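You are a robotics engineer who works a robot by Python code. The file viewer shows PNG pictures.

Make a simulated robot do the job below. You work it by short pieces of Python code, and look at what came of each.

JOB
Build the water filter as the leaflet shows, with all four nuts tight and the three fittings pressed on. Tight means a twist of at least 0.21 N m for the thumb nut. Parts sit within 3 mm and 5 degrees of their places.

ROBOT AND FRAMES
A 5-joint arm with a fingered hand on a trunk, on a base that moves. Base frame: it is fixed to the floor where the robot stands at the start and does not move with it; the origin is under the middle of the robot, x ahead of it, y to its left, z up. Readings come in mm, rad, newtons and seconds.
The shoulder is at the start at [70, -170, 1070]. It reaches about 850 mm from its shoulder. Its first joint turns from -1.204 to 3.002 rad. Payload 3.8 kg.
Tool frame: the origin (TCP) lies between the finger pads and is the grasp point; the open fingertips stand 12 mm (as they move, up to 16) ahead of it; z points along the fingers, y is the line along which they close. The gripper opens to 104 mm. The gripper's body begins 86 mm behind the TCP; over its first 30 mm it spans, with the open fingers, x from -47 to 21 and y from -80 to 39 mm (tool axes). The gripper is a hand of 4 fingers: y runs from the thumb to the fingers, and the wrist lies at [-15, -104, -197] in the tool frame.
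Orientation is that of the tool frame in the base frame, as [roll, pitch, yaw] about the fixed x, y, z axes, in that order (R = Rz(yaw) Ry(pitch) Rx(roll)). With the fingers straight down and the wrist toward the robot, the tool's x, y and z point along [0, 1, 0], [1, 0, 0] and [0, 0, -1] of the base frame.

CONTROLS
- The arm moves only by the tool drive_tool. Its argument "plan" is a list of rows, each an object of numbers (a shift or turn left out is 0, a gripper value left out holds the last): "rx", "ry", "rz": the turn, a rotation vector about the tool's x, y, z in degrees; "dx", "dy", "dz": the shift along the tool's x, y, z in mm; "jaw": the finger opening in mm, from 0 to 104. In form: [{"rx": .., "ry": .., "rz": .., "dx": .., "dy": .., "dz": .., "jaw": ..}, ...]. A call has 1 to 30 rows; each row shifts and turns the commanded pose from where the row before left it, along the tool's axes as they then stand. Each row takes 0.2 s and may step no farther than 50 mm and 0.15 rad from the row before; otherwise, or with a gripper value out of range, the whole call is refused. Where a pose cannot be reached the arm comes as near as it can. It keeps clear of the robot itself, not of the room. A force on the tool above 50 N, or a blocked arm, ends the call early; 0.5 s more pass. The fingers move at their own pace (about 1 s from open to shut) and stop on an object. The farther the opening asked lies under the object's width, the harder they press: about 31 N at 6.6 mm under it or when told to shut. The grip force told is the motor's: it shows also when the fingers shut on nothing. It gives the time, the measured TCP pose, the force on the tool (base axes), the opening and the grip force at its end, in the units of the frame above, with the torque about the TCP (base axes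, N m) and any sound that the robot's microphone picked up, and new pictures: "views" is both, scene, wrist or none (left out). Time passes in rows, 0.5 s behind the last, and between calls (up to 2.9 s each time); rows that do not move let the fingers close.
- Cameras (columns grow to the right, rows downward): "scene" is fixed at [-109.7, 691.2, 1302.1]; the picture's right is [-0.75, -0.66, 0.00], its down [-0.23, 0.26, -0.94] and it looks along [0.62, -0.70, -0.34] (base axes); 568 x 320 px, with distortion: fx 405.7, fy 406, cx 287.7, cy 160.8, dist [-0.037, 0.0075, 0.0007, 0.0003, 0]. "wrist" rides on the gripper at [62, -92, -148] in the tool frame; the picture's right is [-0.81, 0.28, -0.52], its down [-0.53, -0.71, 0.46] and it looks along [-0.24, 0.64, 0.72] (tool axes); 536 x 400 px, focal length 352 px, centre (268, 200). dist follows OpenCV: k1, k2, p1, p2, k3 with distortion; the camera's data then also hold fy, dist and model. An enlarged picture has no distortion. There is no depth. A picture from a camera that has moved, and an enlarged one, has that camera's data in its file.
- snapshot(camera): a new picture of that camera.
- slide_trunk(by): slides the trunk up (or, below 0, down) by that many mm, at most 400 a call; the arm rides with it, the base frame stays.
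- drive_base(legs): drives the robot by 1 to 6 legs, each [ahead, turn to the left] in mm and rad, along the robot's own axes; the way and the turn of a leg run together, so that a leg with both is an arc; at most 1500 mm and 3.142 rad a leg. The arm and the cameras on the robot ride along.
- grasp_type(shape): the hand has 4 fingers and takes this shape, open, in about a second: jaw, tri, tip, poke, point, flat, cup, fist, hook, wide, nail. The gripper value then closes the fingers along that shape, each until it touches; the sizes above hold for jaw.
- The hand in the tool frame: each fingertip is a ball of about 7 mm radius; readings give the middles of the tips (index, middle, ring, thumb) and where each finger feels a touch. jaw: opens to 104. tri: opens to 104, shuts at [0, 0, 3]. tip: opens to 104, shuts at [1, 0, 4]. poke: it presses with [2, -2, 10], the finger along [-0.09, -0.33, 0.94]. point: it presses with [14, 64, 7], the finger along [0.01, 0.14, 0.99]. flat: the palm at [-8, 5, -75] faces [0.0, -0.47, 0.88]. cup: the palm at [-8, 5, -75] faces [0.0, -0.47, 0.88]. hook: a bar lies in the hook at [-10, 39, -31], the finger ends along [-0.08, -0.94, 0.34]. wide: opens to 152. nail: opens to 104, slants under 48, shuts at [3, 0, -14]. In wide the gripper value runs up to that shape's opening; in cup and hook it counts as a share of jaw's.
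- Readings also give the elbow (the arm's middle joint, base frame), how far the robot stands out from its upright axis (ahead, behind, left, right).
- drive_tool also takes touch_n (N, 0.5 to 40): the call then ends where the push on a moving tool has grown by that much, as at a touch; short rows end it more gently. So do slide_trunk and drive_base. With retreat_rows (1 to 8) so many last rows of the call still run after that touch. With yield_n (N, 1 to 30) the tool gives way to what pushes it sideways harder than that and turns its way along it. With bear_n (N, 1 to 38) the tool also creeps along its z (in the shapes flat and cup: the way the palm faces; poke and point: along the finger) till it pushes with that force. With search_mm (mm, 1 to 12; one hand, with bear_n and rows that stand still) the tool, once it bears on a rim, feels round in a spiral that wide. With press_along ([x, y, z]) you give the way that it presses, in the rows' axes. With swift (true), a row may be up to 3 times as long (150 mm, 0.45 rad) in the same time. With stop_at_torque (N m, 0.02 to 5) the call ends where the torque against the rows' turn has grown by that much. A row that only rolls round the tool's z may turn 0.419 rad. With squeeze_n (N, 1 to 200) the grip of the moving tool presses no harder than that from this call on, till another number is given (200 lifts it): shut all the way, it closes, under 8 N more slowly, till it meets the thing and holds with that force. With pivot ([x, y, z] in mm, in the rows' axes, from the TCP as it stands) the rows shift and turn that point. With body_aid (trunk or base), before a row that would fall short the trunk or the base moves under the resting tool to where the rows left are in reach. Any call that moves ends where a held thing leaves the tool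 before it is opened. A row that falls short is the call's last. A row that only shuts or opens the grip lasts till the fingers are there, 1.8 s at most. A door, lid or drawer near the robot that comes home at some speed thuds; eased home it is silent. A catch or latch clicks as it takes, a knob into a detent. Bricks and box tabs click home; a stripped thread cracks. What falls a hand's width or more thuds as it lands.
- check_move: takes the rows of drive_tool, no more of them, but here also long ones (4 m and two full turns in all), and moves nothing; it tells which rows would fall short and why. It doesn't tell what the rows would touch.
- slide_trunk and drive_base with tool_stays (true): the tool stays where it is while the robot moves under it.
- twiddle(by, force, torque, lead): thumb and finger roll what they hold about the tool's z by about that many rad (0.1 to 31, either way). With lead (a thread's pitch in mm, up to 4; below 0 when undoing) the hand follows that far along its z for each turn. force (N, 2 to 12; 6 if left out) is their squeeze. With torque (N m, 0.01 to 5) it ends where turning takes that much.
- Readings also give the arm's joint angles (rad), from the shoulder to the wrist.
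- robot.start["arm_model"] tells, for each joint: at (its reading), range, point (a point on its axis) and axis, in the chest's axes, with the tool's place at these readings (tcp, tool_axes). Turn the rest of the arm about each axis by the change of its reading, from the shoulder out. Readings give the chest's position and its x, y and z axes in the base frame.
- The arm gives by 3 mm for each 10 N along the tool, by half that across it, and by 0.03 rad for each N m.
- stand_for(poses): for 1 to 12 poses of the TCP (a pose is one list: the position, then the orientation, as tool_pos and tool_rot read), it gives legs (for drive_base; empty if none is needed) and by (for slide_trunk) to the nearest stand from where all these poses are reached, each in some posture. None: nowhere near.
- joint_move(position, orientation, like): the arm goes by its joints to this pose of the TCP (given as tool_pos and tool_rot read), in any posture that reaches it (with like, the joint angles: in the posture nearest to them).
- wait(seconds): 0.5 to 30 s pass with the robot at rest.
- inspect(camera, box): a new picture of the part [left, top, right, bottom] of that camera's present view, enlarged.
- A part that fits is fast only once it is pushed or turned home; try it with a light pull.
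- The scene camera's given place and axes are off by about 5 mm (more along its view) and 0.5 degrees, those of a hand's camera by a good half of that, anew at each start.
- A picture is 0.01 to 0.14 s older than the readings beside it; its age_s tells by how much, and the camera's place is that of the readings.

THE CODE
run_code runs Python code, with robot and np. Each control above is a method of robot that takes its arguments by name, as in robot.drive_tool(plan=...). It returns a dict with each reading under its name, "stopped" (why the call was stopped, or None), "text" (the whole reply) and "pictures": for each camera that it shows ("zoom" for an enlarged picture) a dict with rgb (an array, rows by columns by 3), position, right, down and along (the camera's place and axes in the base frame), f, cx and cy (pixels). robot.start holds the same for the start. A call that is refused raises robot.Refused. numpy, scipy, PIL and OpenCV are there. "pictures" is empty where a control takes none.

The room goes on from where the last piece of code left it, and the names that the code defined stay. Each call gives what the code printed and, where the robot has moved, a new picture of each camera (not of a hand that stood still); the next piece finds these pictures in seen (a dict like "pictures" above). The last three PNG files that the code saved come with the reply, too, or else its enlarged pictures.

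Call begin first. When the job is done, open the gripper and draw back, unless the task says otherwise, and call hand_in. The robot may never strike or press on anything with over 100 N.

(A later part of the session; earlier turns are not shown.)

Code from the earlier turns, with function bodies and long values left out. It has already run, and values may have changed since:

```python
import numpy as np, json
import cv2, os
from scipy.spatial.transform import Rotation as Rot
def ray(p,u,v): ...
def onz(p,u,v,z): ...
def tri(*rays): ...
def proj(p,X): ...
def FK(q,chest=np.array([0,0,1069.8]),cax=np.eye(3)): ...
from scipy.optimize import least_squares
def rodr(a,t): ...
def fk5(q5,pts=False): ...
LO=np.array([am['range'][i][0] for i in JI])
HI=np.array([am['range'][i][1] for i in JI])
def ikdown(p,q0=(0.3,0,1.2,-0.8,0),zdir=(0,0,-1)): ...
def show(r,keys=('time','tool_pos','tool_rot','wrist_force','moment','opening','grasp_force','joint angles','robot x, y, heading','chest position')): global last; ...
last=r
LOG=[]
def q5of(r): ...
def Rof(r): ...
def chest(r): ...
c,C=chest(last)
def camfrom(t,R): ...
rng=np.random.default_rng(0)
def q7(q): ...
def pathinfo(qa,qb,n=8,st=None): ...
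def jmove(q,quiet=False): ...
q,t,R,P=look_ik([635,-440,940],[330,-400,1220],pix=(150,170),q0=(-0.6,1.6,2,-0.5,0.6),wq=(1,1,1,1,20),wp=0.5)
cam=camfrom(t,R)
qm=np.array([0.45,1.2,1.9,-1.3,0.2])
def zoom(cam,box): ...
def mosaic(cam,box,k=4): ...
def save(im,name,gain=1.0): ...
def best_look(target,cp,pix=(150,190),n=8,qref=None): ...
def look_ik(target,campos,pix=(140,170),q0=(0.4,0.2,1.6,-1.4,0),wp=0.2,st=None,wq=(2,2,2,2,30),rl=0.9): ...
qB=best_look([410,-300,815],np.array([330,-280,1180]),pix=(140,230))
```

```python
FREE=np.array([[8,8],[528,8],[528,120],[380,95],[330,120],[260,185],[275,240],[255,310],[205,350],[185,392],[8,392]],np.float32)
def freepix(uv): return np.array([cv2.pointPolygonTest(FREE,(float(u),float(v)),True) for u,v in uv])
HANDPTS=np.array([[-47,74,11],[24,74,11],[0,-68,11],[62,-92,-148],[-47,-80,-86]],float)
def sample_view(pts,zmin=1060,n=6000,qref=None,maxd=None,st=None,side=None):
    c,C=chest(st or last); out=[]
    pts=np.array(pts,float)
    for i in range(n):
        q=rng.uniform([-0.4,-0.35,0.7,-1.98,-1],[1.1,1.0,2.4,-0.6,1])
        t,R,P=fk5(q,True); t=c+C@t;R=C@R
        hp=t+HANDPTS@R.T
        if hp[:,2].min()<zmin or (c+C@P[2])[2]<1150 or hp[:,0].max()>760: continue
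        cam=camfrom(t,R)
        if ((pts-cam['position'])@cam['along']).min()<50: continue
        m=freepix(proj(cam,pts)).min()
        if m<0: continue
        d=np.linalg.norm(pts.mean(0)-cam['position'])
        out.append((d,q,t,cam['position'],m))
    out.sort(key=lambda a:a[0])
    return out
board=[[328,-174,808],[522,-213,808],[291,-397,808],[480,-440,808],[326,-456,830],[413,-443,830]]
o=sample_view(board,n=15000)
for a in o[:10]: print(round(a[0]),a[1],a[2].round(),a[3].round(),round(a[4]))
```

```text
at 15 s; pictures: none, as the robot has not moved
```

```python
o=sample_view([[360,-210,815],[480,-240,815],[330,-370,815],[450,-400,815]],n=15000,zmin=1020)
for a in o[:10]: print(round(a[0]),a[1],a[2].round(),a[3].round(),round(a[4]))
print()
o=sample_view([[530,-100,840],[560,150,840],[530,-100,1000],[560,150,1000]],n=15000,zmin=1060)
for a in o[:10]: print(round(a[0]),a[1],a[2].round(),a[3].round(),round(a[4]))
```

```text
553 [ 1.078  0.355  0.73  -1.877  0.182] [ 590. -369. 1151.] [ 649. -298. 1311.] 31
560 [ 1.071  0.426  0.744 -1.881  0.361] [ 582. -408. 1157.] [ 652. -344. 1316.] 2

350 [ 0.503 -0.236  1.709 -1.643 -0.794] [ 588.  -55. 1118.] [ 462.  -42. 1254.] 6
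363 [ 0.865 -0.182  1.071 -1.706 -0.556] [ 629.  -57. 1109.] [ 564.  -24. 1279.] 12
399 [ 0.645 -0.273  1.612 -1.947 -0.733] [ 558.  -32. 1146.] [ 472.  -25. 1309.] 20
404 [ 0.938 -0.203  1.036 -1.955 -0.923] [ 598.  -64. 1141.] [ 548.  -43. 1318.] 3
407 [ 0.831 -0.13   1.301 -1.927 -0.443] [ 600.  -93. 1148.] [ 548.  -50. 1320.] 14
412 [ 0.448 -0.161  2.005 -1.957 -0.627] [ 517. -103. 1150.] [ 410.  -72. 1297.] 4
422 [ 0.971 -0.261  1.074 -1.859 -0.956] [ 628.  -25. 1172.] [ 549.  -18. 1339.] 50
424 [ 0.755 -0.159  1.527 -1.971 -0.373] [ 585.  -79. 1170.] [ 518.  -42. 1338.] 19
434 [ 1.099 -0.327  0.772 -1.943 -0.837] [ 590.   13. 1173.] [ 557.   31. 1354.] 31
437 [ 0.967 -0.22   1.151 -1.834 -0.607] [ 638.  -40. 1189.] [ 560.  -14. 1355.] 15
at 15 s; pictures: none, as the robot has not moved
```

```python
VIEWS={}
def keep(name,cam='wrist'):
    r=robot.snapshot(camera=cam); VIEWS[name]=r['pictures'][cam]; return VIEWS[name]
qB=np.array([0.9,0.35,0.95,-1.95,0.3])
pathinfo(qm,qB,4)
jmove(qm); jmove(qB); keep('B1');
```

```text
tcp [ 519. -605. 1453.] minz 1411.0 maxx 595.0 elbow [ 150. -486. 1352.] wrist [ 390. -427. 1493.]
tcp [ 527. -622. 1308.] minz 1278.0 maxx 599.0 elbow [ 211. -439. 1296.] wrist [ 454. -460. 1443.]
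tcp [ 550. -527. 1177.] minz 1148.0 maxx 614.0 elbow [ 278. -370. 1270.] wrist [ 532. -437. 1381.]
tcp [ 561. -360. 1113.] minz 1056.0 maxx 629.0 elbow [ 338. -286. 1275.] wrist [ 610. -351. 1332.]
Traceback (most recent call last):
  File "code19", line 7, in <module>
    jmove(qm); jmove(qB); keep('B1');
    ~~~~~^^^^
  File "code10", line 13, in jmove
    r=robot.joint_move(position=t.tolist(),orientation=Rot.from_matrix(R).as_euler('xyz').tolist(),like=q7(q))
Refused: it found no way there; nothing moved
at 15 s; pictures: scene, wrist
```

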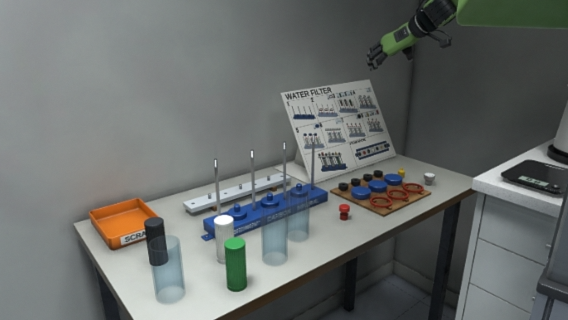

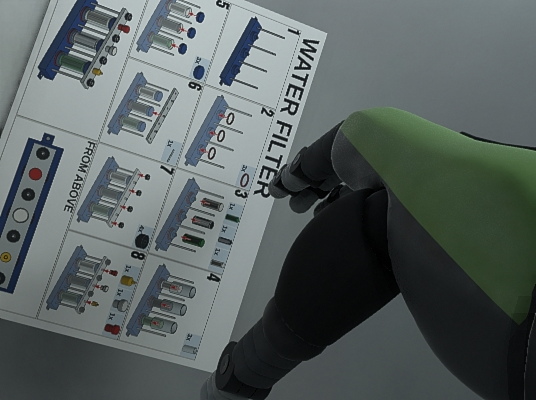

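```python
qa=q5of(last)
for s in (0.5,0.3,0.7):
    try:
        jmove(qa+(qm-qa)*s); break
    except robot.Refused as e: print(s,e)
```

```text
time=16.6 | tool_pos=[539.7, -562.6, 1344.4] | tool_rot=[2.546, 1.159, 1.337] | wrist_force=[0.1, 0.0, 0.1] | moment=[0.01, 0.05, 0.04] | opening=103.8 | grasp_force=0.0 | joint angles=[-0.122, 1.524, 0.0, 1.96, 0.0, -0.922, 0.414] | robot x, y, heading=[-2.4, -0.4, -0.003] | chest position=[0.2, 0.1, 1449.9] | STOP: None
at 17 s; pictures: scene, wrist
```

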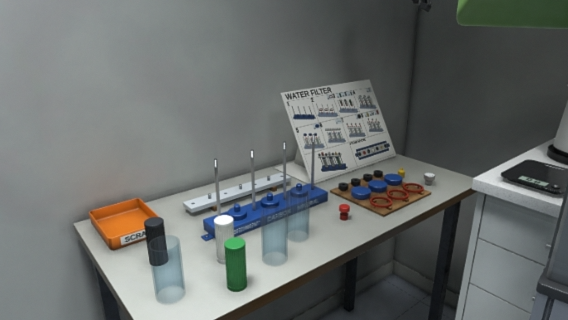

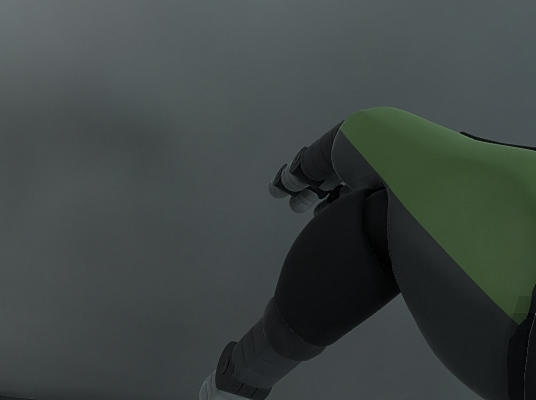

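```python
def jmove(q,quiet=False):
    c,C=chest(last); t,R=fk5(q); t=c+C@t; R=C@R
    for d in ([0,0,0],[0,0,1],[0,0,-1],[0,1,0],[0,-1,0],[1,0,0],[-1,0,0],[0,0,2.5],[0,0,-2.5]):
        try:
            r=robot.joint_move(position=(t+d).tolist(),orientation=Rot.from_matrix(R).as_euler('xyz').tolist(),like=q7(q))
            break
        except robot.Refused as e: err=e; print('refused',d)
    else: raise err
    LOG.append(r)
    show(r)
    return r
jmove(qm)
qB=np.array([0.95,0.3,1.0,-1.97,0.2])
pathinfo(q5of(last),qB,6)
c,C=chest(last); t,R=fk5(qB); cam=camfrom(c+C@t,C@R); print(proj(cam,board))
```

```text
refused [0, 0, 0]
refused [0, 0, 1]
refused [0, 0, -1]
refused [0, 1, 0]
refused [0, -1, 0]
refused [1, 0, 0]
refused [-1, 0, 0]
refused [0, 0, 2.5]
refused [0, 0, -2.5]
Traceback (most recent call last):
  File "code21", line 13, in <module>
    jmove(qm)
    ~~~~~^^^^
  File "code21", line 9, in jmove
    else: raise err
          ^^^^^^^^^
  File "code21", line 6, in jmove
    r=robot.joint_move(position=(t+d).tolist(),orientation=Rot.from_matrix(R).as_euler('xyz').tolist(),like=q7(q))
Refused: it found no way there; nothing moved
at 17 s; pictures: scene, wrist
```

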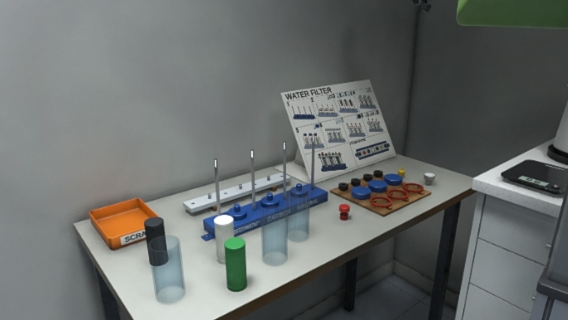

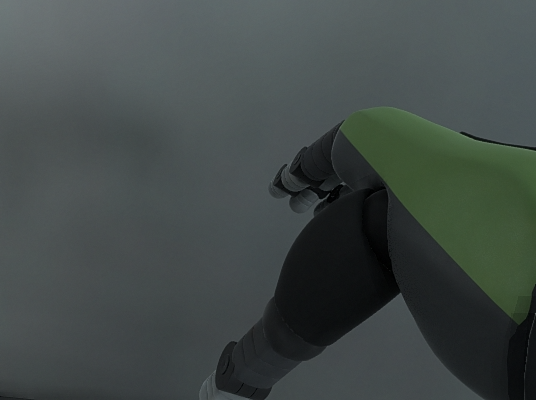

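```python
def rows_from(poses,start,jaw=None):
    rows=[];t0,R0=start
    for t,R in poses:
        d=R0.T@(t-t0); rv=np.degrees(Rot.from_matrix(R0.T@R).as_rotvec())
        row=dict(dx=float(d[0]),dy=float(d[1]),dz=float(d[2]),rx=float(rv[0]),ry=float(rv[1]),rz=float(rv[2]))
        if jaw is not None: row['jaw']=float(jaw)
        rows.append(row); t0,R0=t,R
    return rows
def jposes(qa,qb,st=None,ds=30,da=0.1):
    c,C=chest(st or last)
    for n in range(1,200):
        P=[fk5(qa+(qb-qa)*s) for s in np.linspace(0,1,n+1)]
        if all(np.linalg.norm(P[i+1][0]-P[i][0])<ds and Rot.from_matrix(P[i][1].T@P[i+1][1]).magnitude()<da for i in range(n)): break
    return [(c+C@t,C@R) for t,R in P]
qa=q5of(last)
P=jposes(qa,qm)
r=robot.check_move(plan=rows_from(P[1:],(np.array(last['tool_pos']),Rof(last)))); print(r)
```

```text
{'stopped': None, 'text': 'every row is in reach\nfingertips at the last pose, as now bent (base frame): [[572.0, -610.0, 1480.0], [564.0, -619.0, 1492.0], [554.0, -623.0, 1506.0], [471.0, -599.0, 1421.0]]', 'every row is in reach': '', 'fingertips at the last pose, as now bent (base frame)': [[572.0, -610.0, 1480.0], [564.0, -619.0, 1492.0], [554.0, -623.0, 1506.0], [471.0, -599.0, 1421.0]], 'pictures': {}}
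at 17 s; pictures: scene, wrist
```

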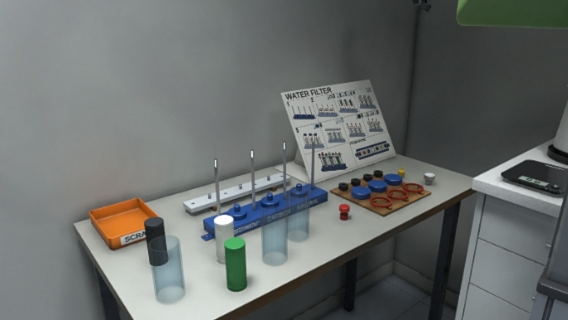

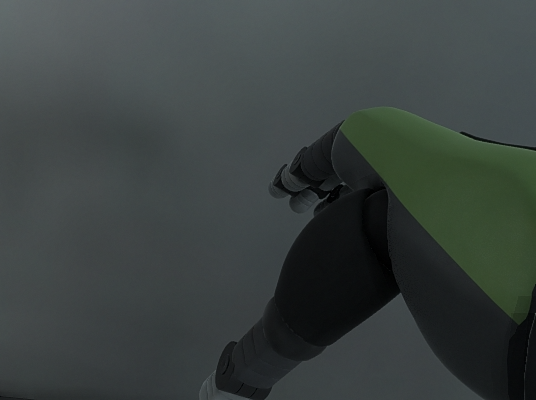

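```python
def jrows(qb,**kw):
    qa=q5of(last); P=jposes(qa,qb)
    rows=rows_from(P[1:],(np.array(last['tool_pos']),Rof(last)))
    for i in range(0,len(rows),30):
        r=robot.drive_tool(plan=rows[i:i+30],**kw); LOG.append(r); show(r)
        if r['stopped']: break
    return r
r=jrows(qm); print(r['text'])
qB=np.array([0.95,0.3,1.0,-1.97,0.2])
pathinfo(q5of(last),qB,6)
c,C=chest(last); t,R=fk5(qB); cam=camfrom(c+C@t,C@R); print(proj(cam,board))
```

```text
time=18.9 | tool_pos=[519.7, -603.7, 1453.2] | tool_rot=[2.253, 0.799, 0.72] | wrist_force=[0.6, -0.2, -0.2] | moment=[-0.01, -0.04, -0.01] | opening=103.8 | grasp_force=0.0 | joint angles=[0.452, 1.197, 0.0, 1.906, 0.0, -1.307, 0.192] | robot x, y, heading=[-2.4, -0.4, -0.003] | chest position=[0.5, -0.0, 1450.0] | STOP: None
time: 18.9
tool_pos: [519.7, -603.7, 1453.2]
tool_rot: [2.253, 0.799, 0.72]
wrist_force: [0.6, -0.2, -0.2]
moment: [-0.01, -0.04, -0.01]
opening: 103.8
grasp_force: 0.0
shape: jaw
fingertips: [[5.9, 58.0, 3.4], [-10.7, 59.3, 3.6], [-28.0, 59.2, 0.2], [-0.8, -58.7, 2.2]]
joint angles: [0.452, 1.197, 0.0, 1.906, 0.0, -1.307, 0.192]
elbow: [151.9, -486.2, 1351.5]
joints allow a turn about the tool's z of: [0.0, 0.0]
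trunk travel left (down, up): [-903.0, 37.0]
robot x, y, heading: [-2.4, -0.4, -0.003]
stands out: [583.0, 272.0, 309.0, 633.0]
chest position: [0.5, -0.0, 1450.0]
chest axes: [[1.0, 0.0, -0.0003], [0.0, 1.0, 0.0002], [0.0003, -0.0002, 1.0]]
tcp [ 519. -603. 1453.] minz 1412.0 maxx 595.0 elbow [ 151. -485. 1351.] wrist [ 390. -425. 1494.]
tcp [ 525. -622. 1371.] minz 1334.0 maxx 599.0 elbow [ 189. -458. 1314.] wrist [ 428. -446. 1469.]
tcp [ 540. -598. 1286.] minz 1262.0 maxx 612.0 elbow [ 232. -422. 1287.] wrist [ 472. -449. 1439.]
tcp [ 560. -534. 1214.] minz 1192.0 maxx 629.0 elbow [ 275. -377. 1274.] wrist [ 521. -431. 1408.]
tcp [ 578. -441. 1166.] minz 1126.0 maxx 641.0 elbow [ 316. -326. 1274.] wrist [ 572. -388. 1383.]
tcp [ 585. -331. 1147.] minz 1092.0 maxx 640.0 elbow [ 352. -270. 1285.] wrist [ 619. -322. 1367.]
[[ 18.302 382.871]
 [ 69.514 233.825]
 [190.934 389.793]
 [234.608 269.937]
 [235.117 372.389]
 [234.917 317.967]]
at 19 s; pictures: scene, wrist
```

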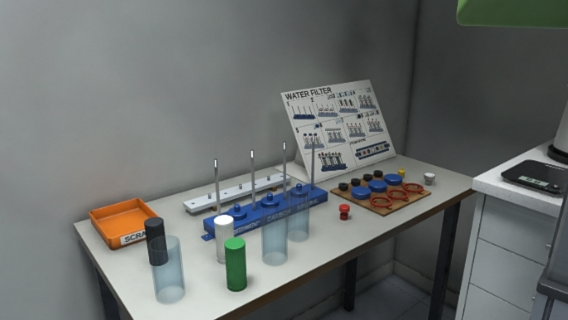

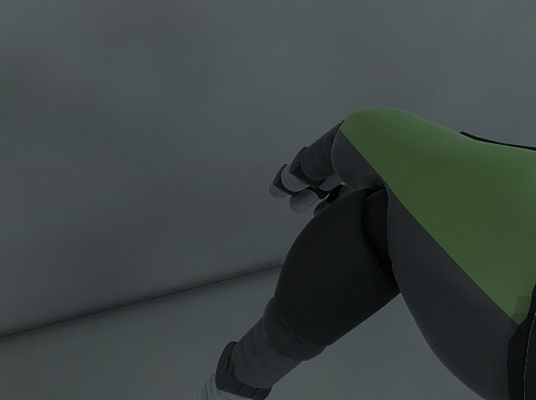

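```python
r=jrows(qB); keep('B1');
```

```text
time=23.3 | tool_pos=[585.5, -329.7, 1147.5] | tool_rot=[-2.538, 0.167, 1.126] | wrist_force=[-0.1, -0.7, -1.2] | moment=[0.04, -0.03, -0.02] | opening=103.8 | grasp_force=0.1 | joint angles=[0.949, 0.297, 0.0, 1.005, 0.0, -1.97, 0.201] | robot x, y, heading=[-2.4, -0.4, -0.003] | chest position=[-0.2, -0.5, 1450.0] | STOP: None
at 23 s; pictures: scene, wrist
```

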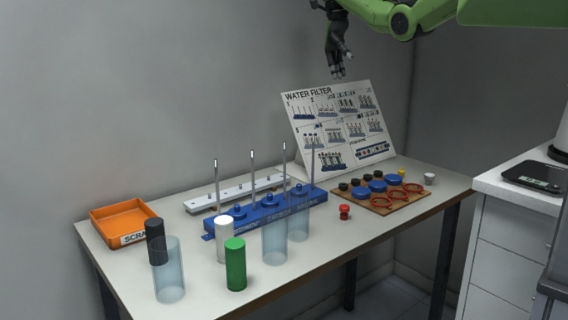

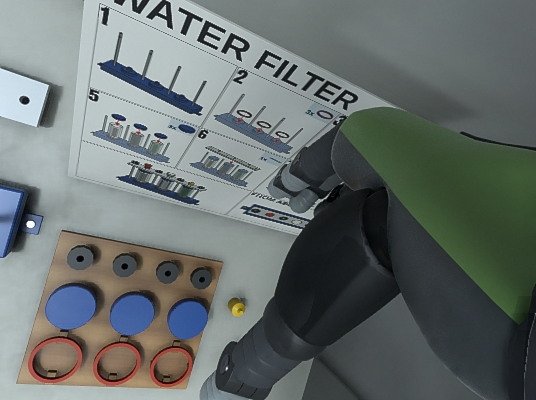

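```python
VIEWS['B1z']=mosaic('wrist',[0,200,270,400],5); save(VIEWS['B1z'],'a.png')
VIEWS['Sboard']=mosaic('scene',[320,160,445,228],6); save(VIEWS['Sboard'],'b.png')
```

```text
at 23 s; pictures: a.png, b.png
```

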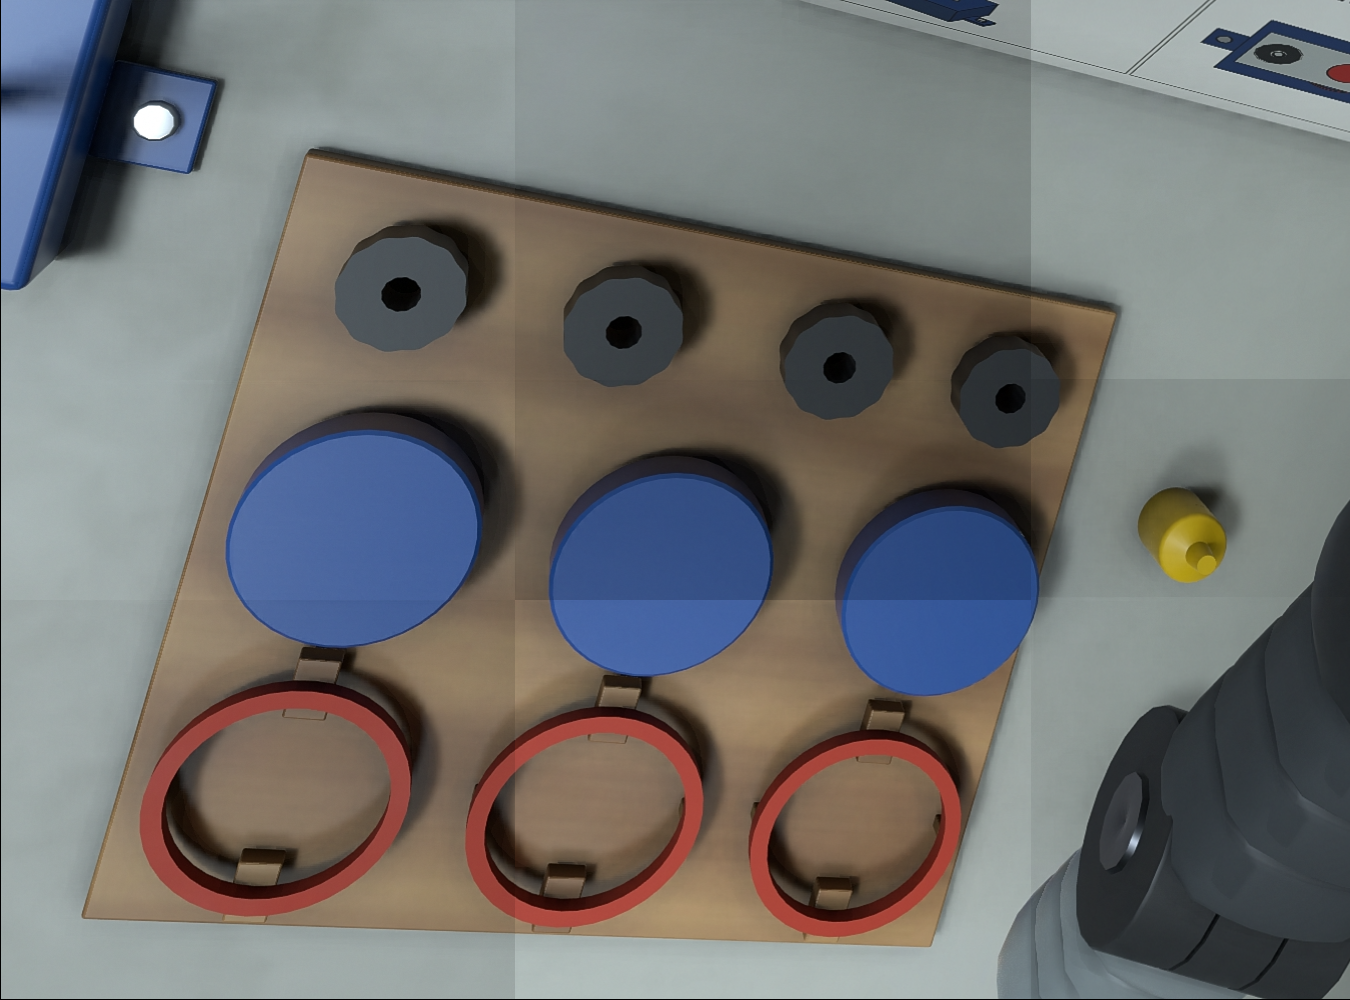

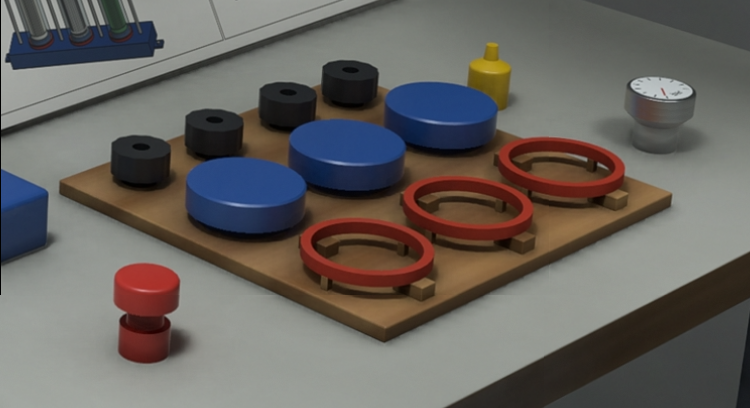

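```python
qF=np.array([0.87,-0.19,1.15,-1.8,-0.6])
pathinfo(q5of(last),qF,5)
r=jrows(qF); keep('F1');
VIEWS['F1z']=mosaic('wrist',[0,0,330,400],4); save(VIEWS['F1z'],'a.png')
```

```text
tcp [ 585. -329. 1147.] minz 1093.0 maxx 641.0 elbow [ 351. -269. 1285.] wrist [ 619. -321. 1368.]
tcp [ 601. -263. 1136.] minz 1083.0 maxx 658.0 elbow [ 355. -229. 1274.] wrist [ 626. -258. 1358.]
tcp [ 612. -195. 1130.] minz 1080.0 maxx 676.0 elbow [ 356. -188. 1265.] wrist [ 627. -196. 1353.]
tcp [ 618. -127. 1129.] minz 1084.0 maxx 694.0 elbow [ 352. -147. 1260.] wrist [ 621. -136. 1352.]
tcp [ 620.  -57. 1134.] minz 1095.0 maxx 700.0 elbow [ 344. -106. 1258.] wrist [ 610.  -79. 1356.]
time=26.5 | tool_pos=[623.0, -58.7, 1134.4] | tool_rot=[-2.748, 0.024, 2.29] | wrist_force=[0.6, -0.6, 0.8] | moment=[0.01, 0.03, 0.01] | opening=103.8 | grasp_force=0.1 | joint angles=[0.885, -0.187, 0.0, 1.126, 0.0, -1.794, -0.59] | robot x, y, heading=[-2.4, -0.4, -0.003] | chest position=[0.5, -0.3, 1450.0] | STOP: None
at 27 s; pictures: scene, wrist, a.png
```

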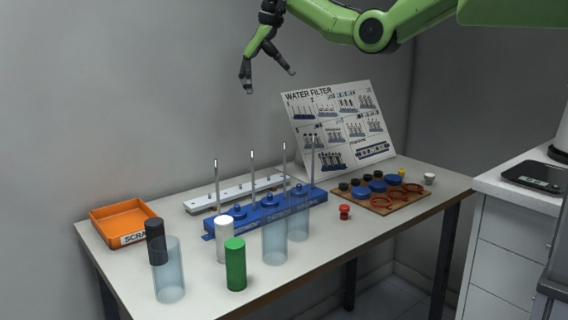

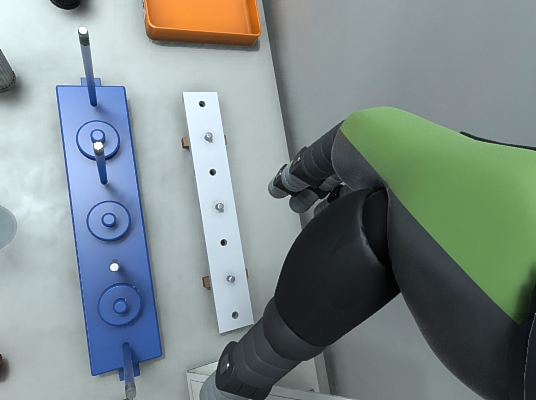

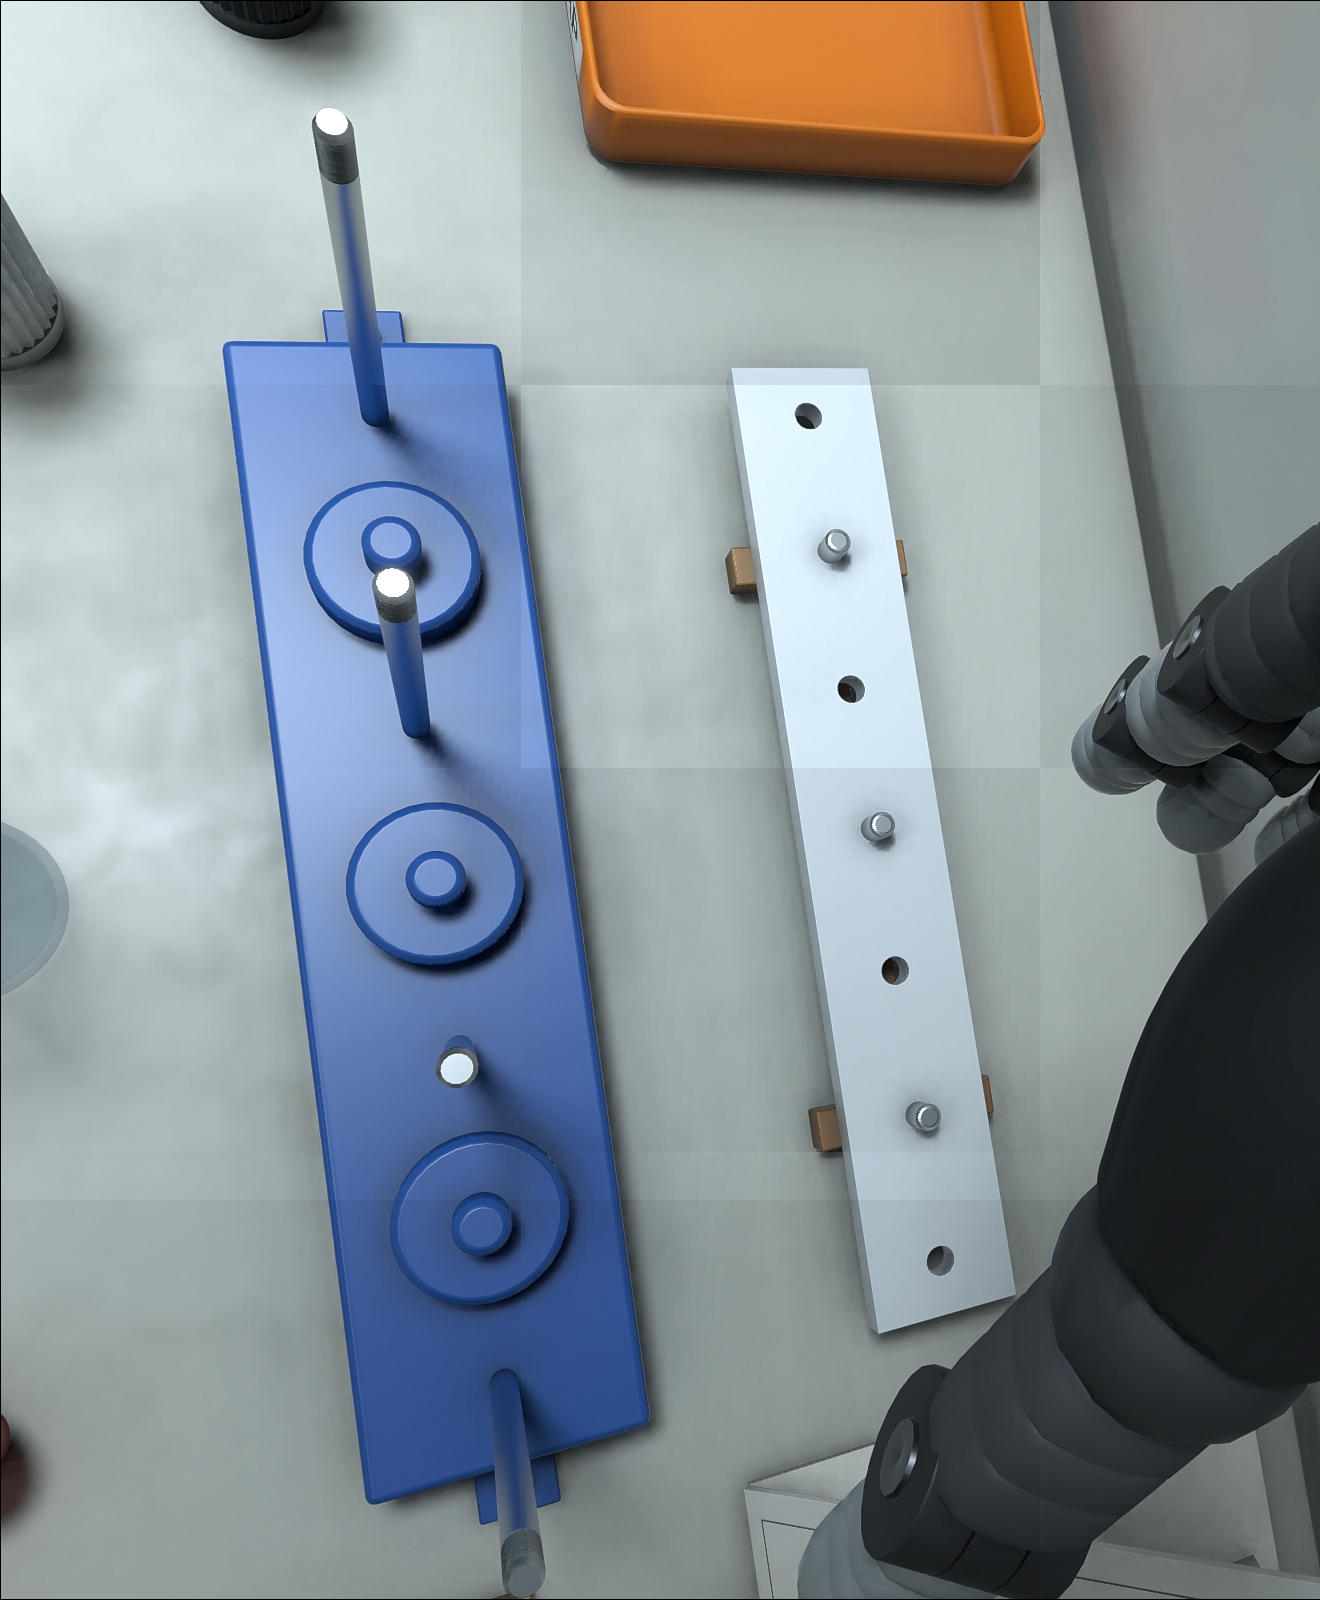

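```python
OBS={}
OBS['F1z']=dict(rod1=(331,121),rod2=(393,582),rod3=(456,1068),rod4=(524,1580),sp1=(390,540),sp2=(434,877),sp3=(482,1226),h1=(808,415),h2=(851,688),h3=(895,970),h4=(940,1260),st1=(837,541),st2=(881,824),st3=(927,1116),bcLF=(732,368),bcLB=(867,369),bcRF=(878,1332),bcRB=(1014,1295))
OBS['B1z']=dict(n1=(401,294),n2=(623,332),n3=(839,367),n4=(1010,398),scrR=(154,121),yel=(1206,565),bdLB=(308,155),bdRB=(1115,315),bdLF=(82,917),bdRF=(931,946))
VIEWS['F1z']['st']=last
qG=np.array([0.15,-0.15,2.25,-1.95,-0.45])
pathinfo(q5of(last),qG,5)
r=jrows(qG); keep('F2');
VIEWS['F2z']=mosaic('wrist',[0,0,330,400],4); VIEWS['F2z']['st']=last; save(VIEWS['F2z'],'a.png')
VIEWS['Sf']=mosaic('scene',[175,130,360,255],6); save(VIEWS['Sf'],'b.png')
```

```text
tcp [ 624.  -58. 1135.] minz 1096.0 maxx 704.0 elbow [ 347. -106. 1262.] wrist [ 614.  -79. 1357.]
tcp [ 589.  -69. 1113.] minz 1078.0 maxx 671.0 elbow [ 309. -109. 1214.] wrist [ 567.  -96. 1334.]
tcp [ 543.  -82. 1099.] minz 1067.0 maxx 626.0 elbow [ 262. -113. 1174.] wrist [ 508. -113. 1318.]
tcp [ 487.  -97. 1093.] minz 1065.0 maxx 572.0 elbow [ 208. -116. 1143.] wrist [ 439. -129. 1309.]
tcp [ 425. -111. 1097.] minz 1072.0 maxx 509.0 elbow [ 150. -119. 1123.] wrist [ 364. -142. 1310.]
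time=29.4 | tool_pos=[427.4, -111.4, 1095.9] | tool_rot=[-2.968, 0.059, 1.999] | wrist_force=[-1.2, 0.4, 0.4] | moment=[0.02, -0.01, -0.02] | opening=103.8 | grasp_force=0.1 | joint angles=[0.152, -0.15, 0.0, 2.239, 0.0, -1.939, -0.456] | robot x, y, heading=[-2.4, -0.4, -0.003] | chest position=[0.3, 0.1, 1450.0] | STOP: None
at 29 s; pictures: scene, wrist, a.png, b.png
```

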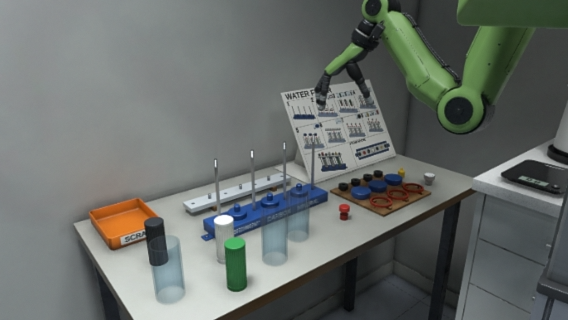

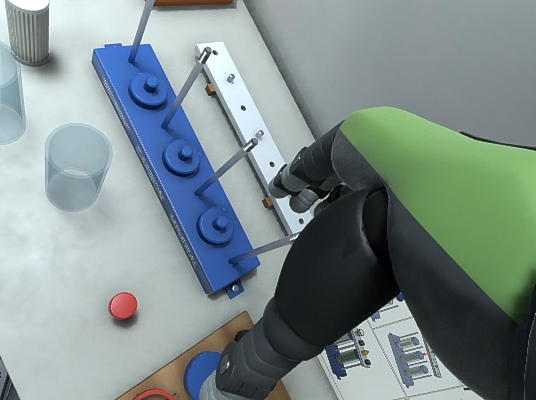

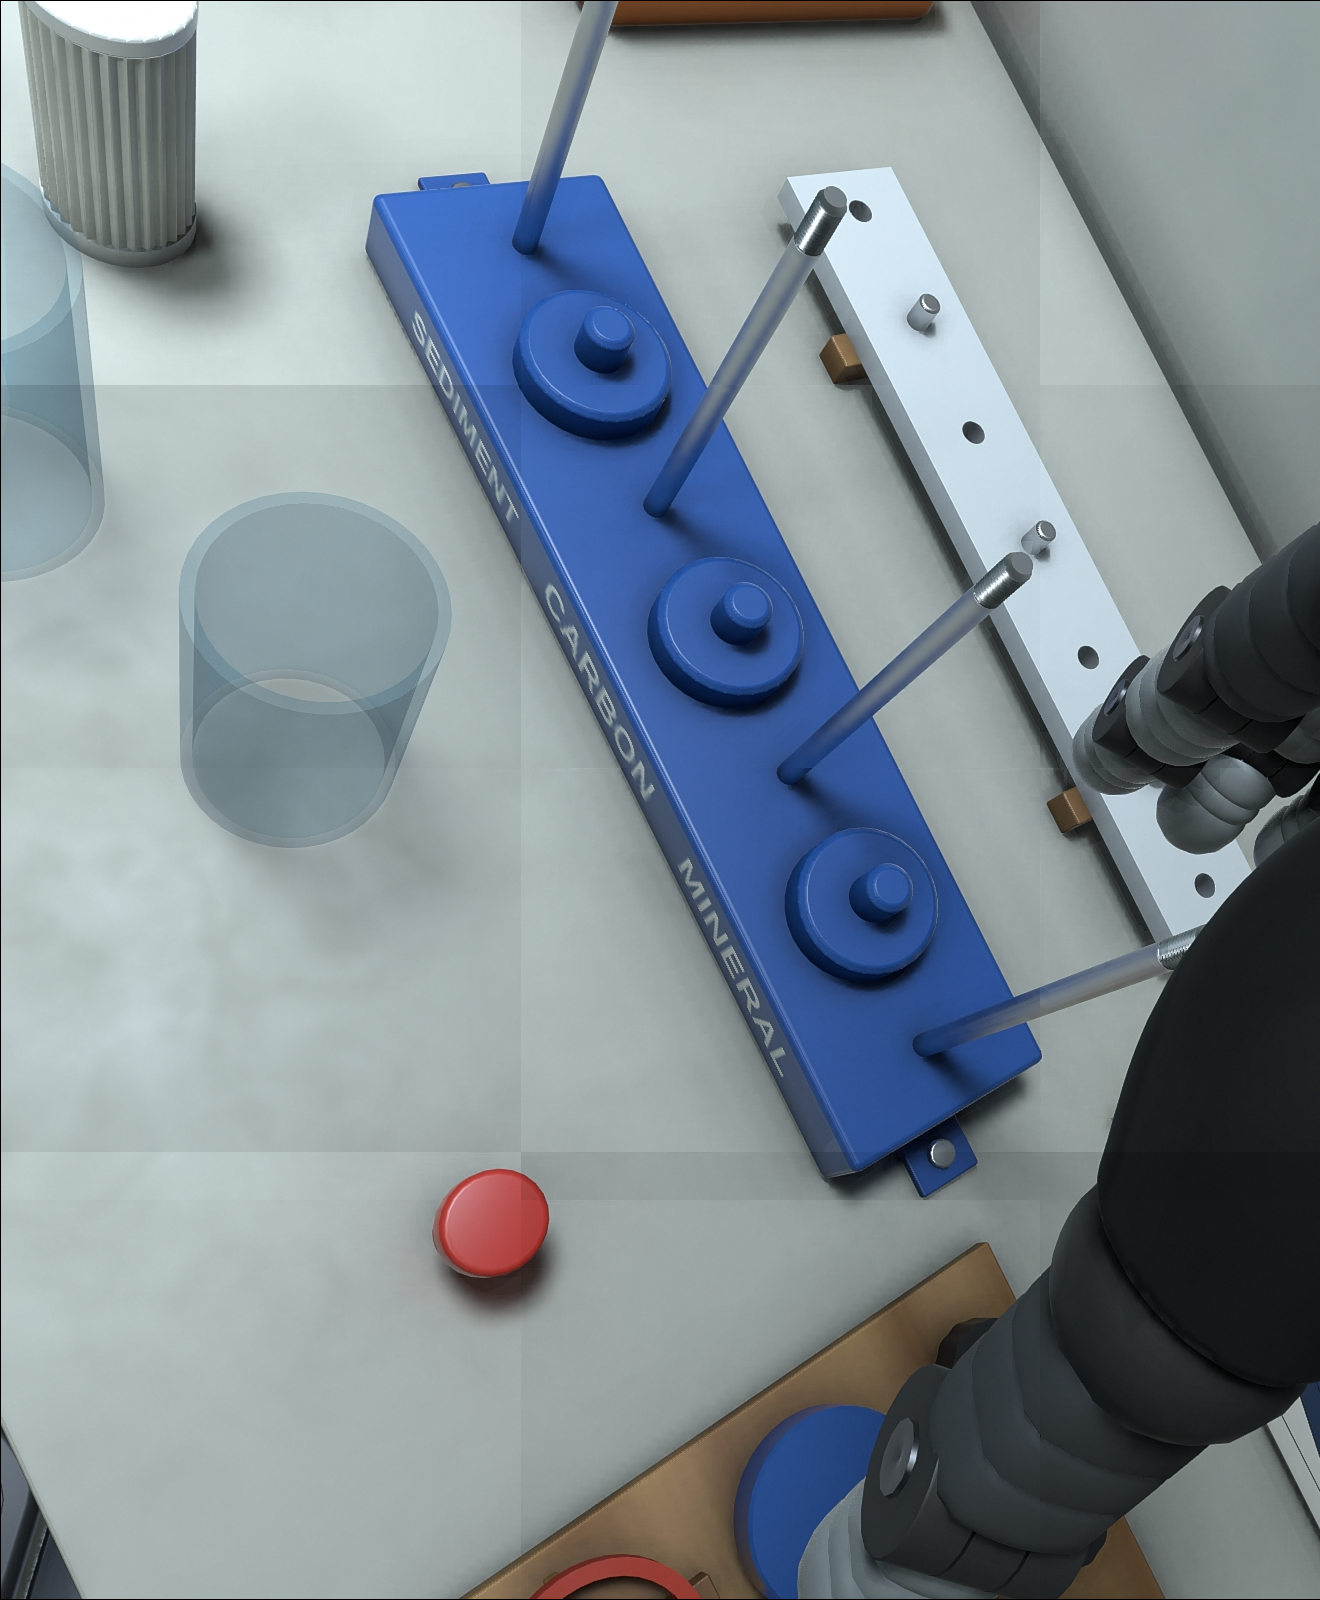

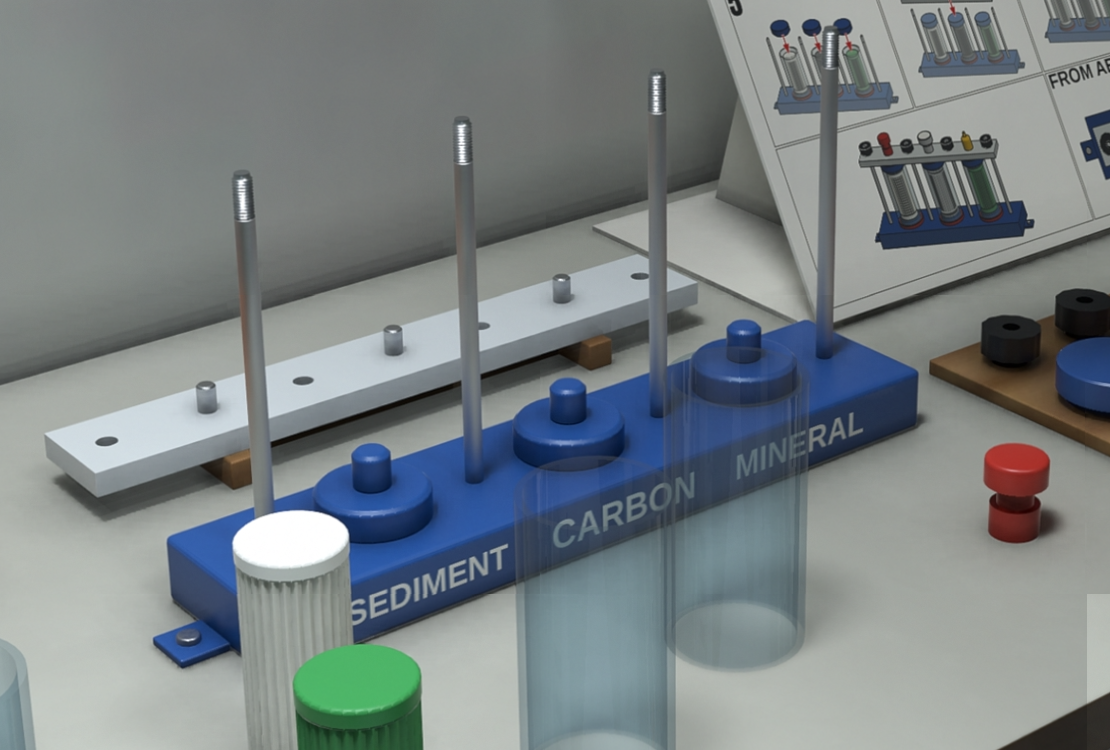

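```python
OBS['F2z']=dict(rod2=(834,198),rod3=(1019,566),sp1=(608,326),sp2=(747,605),sp3=(888,886),h1=(860,210),h2=(973,432),h3=(1088,657),h4=(1205,885),st1=(929,303),st2=(1046,531),bcLF=(788,178),bcLB=(891,167),scrR=(942,1153),red=(495,1222),bdLB=(984,1243))
OBS['Sf']=dict(rod1=(242,173),rod2=(462,119),rod3=(656,72),rod4=(830,28),sp1=(370,449),sp2=(567,383),sp3=(743,325),h1=(106,441),h2=(303,380),h4=(639,276),st1=(205,384),st2=(392,328),st3=(561,277),bcLB=(45,434),bcLF=(96,474),bcRF=(697,282),red=(1016,455),n1=(1011,326),n2=(1083,299),bdLB=(930,362))
OBS['Sboard']=dict(n1=(141,146),n2=(213,118),n3=(287,92),n4=(350,69),yel=(491,44),red=(146,274),bdLB=(60,181),bdLF=(385,330),bdRF=(671,195))
def camM(p): 
    M=np.stack([p['right'],p['down'],p['along']],1); U,_,Vt=np.linalg.svd(M); return U@Vt
def adj(p,d,dw=None):
    """d: 6 offsets in camera axes (mm, mrad); dw: further 6 offsets for this view"""
    M=camM(p); pos=np.array(p['position'])+M@d[:3]; M=M@Rot.from_rotvec(np.array(d[3:6])/1000).as_matrix()
    if dw is not None:
        pos=pos+dw[:3]; M=Rot.from_rotvec(np.array(dw[3:6])/1000).as_matrix()@M
    q=dict(p); q.update(position=pos,right=M[:,0],down=M[:,1],along=M[:,2]); return q
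CAL=dict(w=np.zeros(6),s=np.zeros(6)); PTS={}; VOFF={}
def bundle(verbose=True,sp=0.8,sr=1.3):
    names=sorted({k for v in OBS.values() for k in v if sum(k in o for o in OBS.values())>1})
    views=list(OBS); wv=[v for v in views if not v.startswith('S')]
    X0=[PTS[n] if n in PTS else tri(*[ray(VIEWS[v],*OBS[v][n]) for v in views if n in OBS[v]])[0] for n in names]
    x0=np.r_[CAL['w'],CAL['s'],np.concatenate([VOFF.get(v,np.zeros(6)) for v in wv]),np.ravel(X0)]
    idx={v:[names.index(n) for n in OBS[v] if n in names] for v in views}
    uv={v:np.array([OBS[v][n] for n in OBS[v] if n in names],float) for v in views}
    def un(x): return x[:6],x[6:12],x[12:12+6*len(wv)].reshape(-1,6),x[12+6*len(wv):].reshape(-1,3)
    def cams(x):
        w,s,o,X=un(x)
        return {v:(adj(VIEWS[v],s) if v.startswith('S') else adj(VIEWS[v],w,o[wv.index(v)])) for v in views}
    def f(x):
        w,s,o,X=un(x); cs=cams(x)
        r=[w/[2,2,3,4,4,4],s/[5,5,8,8,8,8],(o/[sp,sp,sp,sr,sr,sr]).ravel()]
        for v in views: r.append(((proj(cs[v],X[idx[v]])-uv[v])/1.2).ravel())
        return np.concatenate(r)
    r=least_squares(f,x0,loss='soft_l1',f_scale=2.5)
    w,s,o,X=un(r.x); CAL['w']=w;CAL['s']=s
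    cov=np.linalg.inv(r.jac.T@r.jac); sd=np.sqrt(np.diag(cov))
    for n,x in zip(names,X): PTS[n]=x
    for v,a in zip(wv,o): VOFF[v]=a
    print('wrist',w,'+-',sd[:6]);print('scene',s,'+-',sd[6:12])
    cs=cams(r.x)
    for v in views:
        e=np.linalg.norm(proj(cs[v],X[idx[v]])-uv[v],axis=1); print(v,'rms',np.sqrt((e**2).mean()).round(2),'max',names[idx[v][e.argmax()]],e.max().round(1),VOFF.get(v,''))
    if verbose:
        for n,x,s_ in zip(names,X,sd[12+6*len(wv):].reshape(-1,3)): print(n,x.round(1),s_.round(1))
bundle()
```

```text
wrist [ 1.315 -0.979  2.591  0.432  0.09   0.282] +- [1.642 1.521 2.232 2.883 2.852 2.606]
scene [-0.755  0.807 -1.769 -2.408 -4.545 -0.711] +- [2.863 3.25  4.465 3.025 2.732 2.978]
F1z rms 0.43 max sp3 1.1 [-0.106  0.32   0.357  0.562 -0.361 -0.721]
B1z rms 0.3 max bdRF 0.6 [-0.145 -0.153 -0.323 -0.041 -0.246 -0.051]
F2z rms 0.76 max sp3 1.7 [ 0.254 -0.195 -0.019 -0.737  0.6    0.676]
Sf rms 0.68 max sp2 1.3 
Sboard rms 0.52 max bdRF 1.0 
bcLB [753.8 151.2 824.1] [2.2 2.1 2.7]
bcLF [705.  159.  823.8] [2.  2.1 2.6]
bcRF [ 651.8 -172.4  825.3] [1.7 1.8 2.8]
bdLB [ 528.6 -206.4  806.4] [1.4 1.4 2.7]
bdLF [ 331.2 -174.6  806.1] [1.4 1.4 2.7]
bdRF [ 297.  -392.   806.6] [1.6 1.7 3. ]
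h1 [726.5 137.9 824.5] [2.1 2.1 2.6]
h2 [710.7  38.8 824.8] [1.9 1.9 2.6]
h3 [695.  -60.2 825.1] [1.9 1.8 3. ]
h4 [ 679.3 -158.9  825.4] [1.8 1.8 2.8]
n1 [ 498.9 -231.5  825.8] [1.4 1.4 2.7]
n2 [ 490.8 -283.7  826.3] [1.4 1.5 2.8]
n3 [ 482.3 -339.8  825.9] [1.5 1.6 2.9]
n4 [ 474.1 -388.6  826.3] [1.5 1.7 3. ]
red [ 406.5 -100.4  835.4] [1.2 1.4 2.5]
rod1 [588.  159.7 989.8] [1.5 1.8 2.3]
rod2 [572.6  60.7 990. ] [1.4 1.6 2.3]
rod3 [556.7 -38.3 989.5] [1.3 1.4 2.3]
rod4 [ 541.1 -137.2  990.3] [1.2 1.4 2.4]
scrR [ 534.8 -173.3  806.8] [1.4 1.5 2.8]
sp1 [579.9 110.2 858.3] [1.5 1.8 2.4]
sp2 [564.1  11.2 858.4] [1.4 1.6 2.4]
sp3 [548.8 -87.4 858.3] [1.3 1.5 2.5]
st1 [718.3  88.1 837.2] [2.  1.9 2.6]
st2 [702.5 -10.8 837.4] [1.8 1.8 2.6]
st3 [ 686.7 -109.2  837.9] [1.8 1.8 2.7]
yel [ 426.3 -452.4  834.5] [1.6 1.9 3. ]
at 29 s; pictures: none, as the robot has not moved
```

```python
TZ=800
def sample_view2(pts,zmin=1080,n=20000):
    c,C=chest(last); out=[]; pts=np.array(pts,float)
    for i in range(n):
        q=rng.uniform([-0.2,-0.2,0.7,-1.98,-2.5],[1.3,1.2,2.4,-0.6,2.5])
        t,R,P=fk5(q,True); t=c+C@t;R=C@R
        hp=t+HANDPTS@R.T
        if hp[:,2].min()<zmin or (c+C@P[2])[2]<1150 or hp[:,0].max()>640 or hp[:,0].min()<250: continue
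        cam=camfrom(t,R)
        if cam['position'][0]>460: continue
        if ((pts-cam['position'])@cam['along']).min()<50: continue
        m=freepix(proj(cam,pts)).min()
        out.append((-m,q,t,cam['position']))
    out.sort(key=lambda a:a[0]); return out
o=sample_view2([[150,-350,100],[0,-350,100],[170,-341,900],[100,-100,200]])
for a in o[:10]: print(round(a[0]),a[1],a[2].round(),a[3].round())
```

```text
124 [ 1.246  1.104  0.934 -1.897  2.455] [ 398. -779. 1424.] [ 367. -736. 1601.]
131 [ 1.081  0.797  0.746 -1.932 -1.318] [ 433. -640. 1242.] [ 446. -535. 1394.]
197 [ 1.009  1.194  0.98  -1.963  2.403] [ 336. -792. 1384.] [ 355. -746. 1562.]
207 [ 1.264  1.101  0.712 -1.907  1.988] [ 385. -764. 1348.] [ 399. -767. 1533.]
209 [ 1.041  0.998  1.159 -1.899  2.424] [ 470. -724. 1397.] [ 448. -663. 1570.]
211 [ 1.209  1.135  0.785 -1.929  0.953] [ 358. -738. 1347.] [ 436. -712. 1512.]
212 [ 1.247  0.94   0.712 -1.917 -1.915] [ 400. -717. 1325.] [ 372. -622. 1481.]
217 [ 1.2    0.938  0.721 -1.896 -1.739] [ 396. -714. 1310.] [ 379. -610. 1462.]
221 [ 0.845  1.044  0.753 -1.855 -2.44 ] [ 313. -775. 1252.] [ 329. -686. 1413.]
223 [ 0.896  1.035  0.838 -1.943  2.378] [ 376. -749. 1256.] [ 425. -734. 1434.]
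at 29 s; pictures: none, as the robot has not moved
```

```python
def sample_view2(pts,zmin=1060,n=20000):
    c,C=chest(last); out=[]; pts=np.array(pts,float)
    for i in range(n):
        q=rng.uniform([-0.3,-0.2,0.7,-1.98,-1.8],[1.3,1.0,2.4,-0.6,1.8])
        t,R,P=fk5(q,True); t=c+C@t;R=C@R
        hp=t+HANDPTS@R.T
        if hp[:,2].min()<zmin or (c+C@P[2])[2]<1120 or hp[:,0].max()>640 or hp[:,0].min()<250 or hp[:,1].min()<-560: continue
        cam=camfrom(t,R)
        if ((pts-cam['position'])@cam['along']).min()<50: continue
        m=freepix(proj(cam,pts)).min()
        out.append((-m,q,t,cam['position']))
    out.sort(key=lambda a:a[0]); return out
for pts in ([[170,-341,900],[207,-470,850]],[[250,-100,150]]):
    o=sample_view2(pts)
    for a in o[:6]: print(round(a[0]),a[1],a[2].round(),a[3].round())
    print()
```

```text
92 [ 0.925  0.414  0.918 -1.931 -0.053] [ 547. -407. 1129.] [ 600. -317. 1281.]
117 [ 0.98   0.338  0.83  -1.925 -1.571] [ 571. -415. 1134.] [ 540. -356. 1306.]
131 [ 0.968  0.54   0.753 -1.84   0.581] [ 541. -476. 1122.] [ 632. -419. 1273.]
154 [ 0.8    0.464  1.164 -1.973 -0.367] [ 522. -438. 1140.] [ 546. -325. 1285.]
163 [ 0.951  0.381  0.891 -1.861  0.12 ] [ 576. -389. 1128.] [ 625. -304. 1284.]
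182 [ 0.911  0.347  0.977 -1.873  0.087] [ 580. -368. 1124.] [ 619. -280. 1282.]

-31 [ 1.055  0.391  0.745 -1.947  0.093] [ 563. -387. 1151.] [ 632. -315. 1306.]
-29 [ 1.004  0.393  0.787 -1.942 -0.473] [ 544. -407. 1139.] [ 582. -318. 1297.]
-24 [ 1.091  0.546  0.749 -1.961 -0.952] [ 519. -505. 1198.] [ 534. -412. 1357.]
-11 [ 1.013  0.364  0.878 -1.952 -1.381] [ 573. -423. 1166.] [ 541. -350. 1333.]
1 [ 0.969  0.536  0.859 -1.909  0.528] [ 547. -468. 1150.] [ 631. -405. 1302.]
21 [ 0.925  0.412  0.942 -1.89  -0.72 ] [ 552. -432. 1139.] [ 553. -330. 1293.]
at 29 s; pictures: none, as the robot has not moved
```

```python
VIEWS['Sr']=mosaic('scene',[330,100,568,320],4); save(VIEWS['Sr'],'a.png',1.5)
```

```text
at 29 s; pictures: a.png
```

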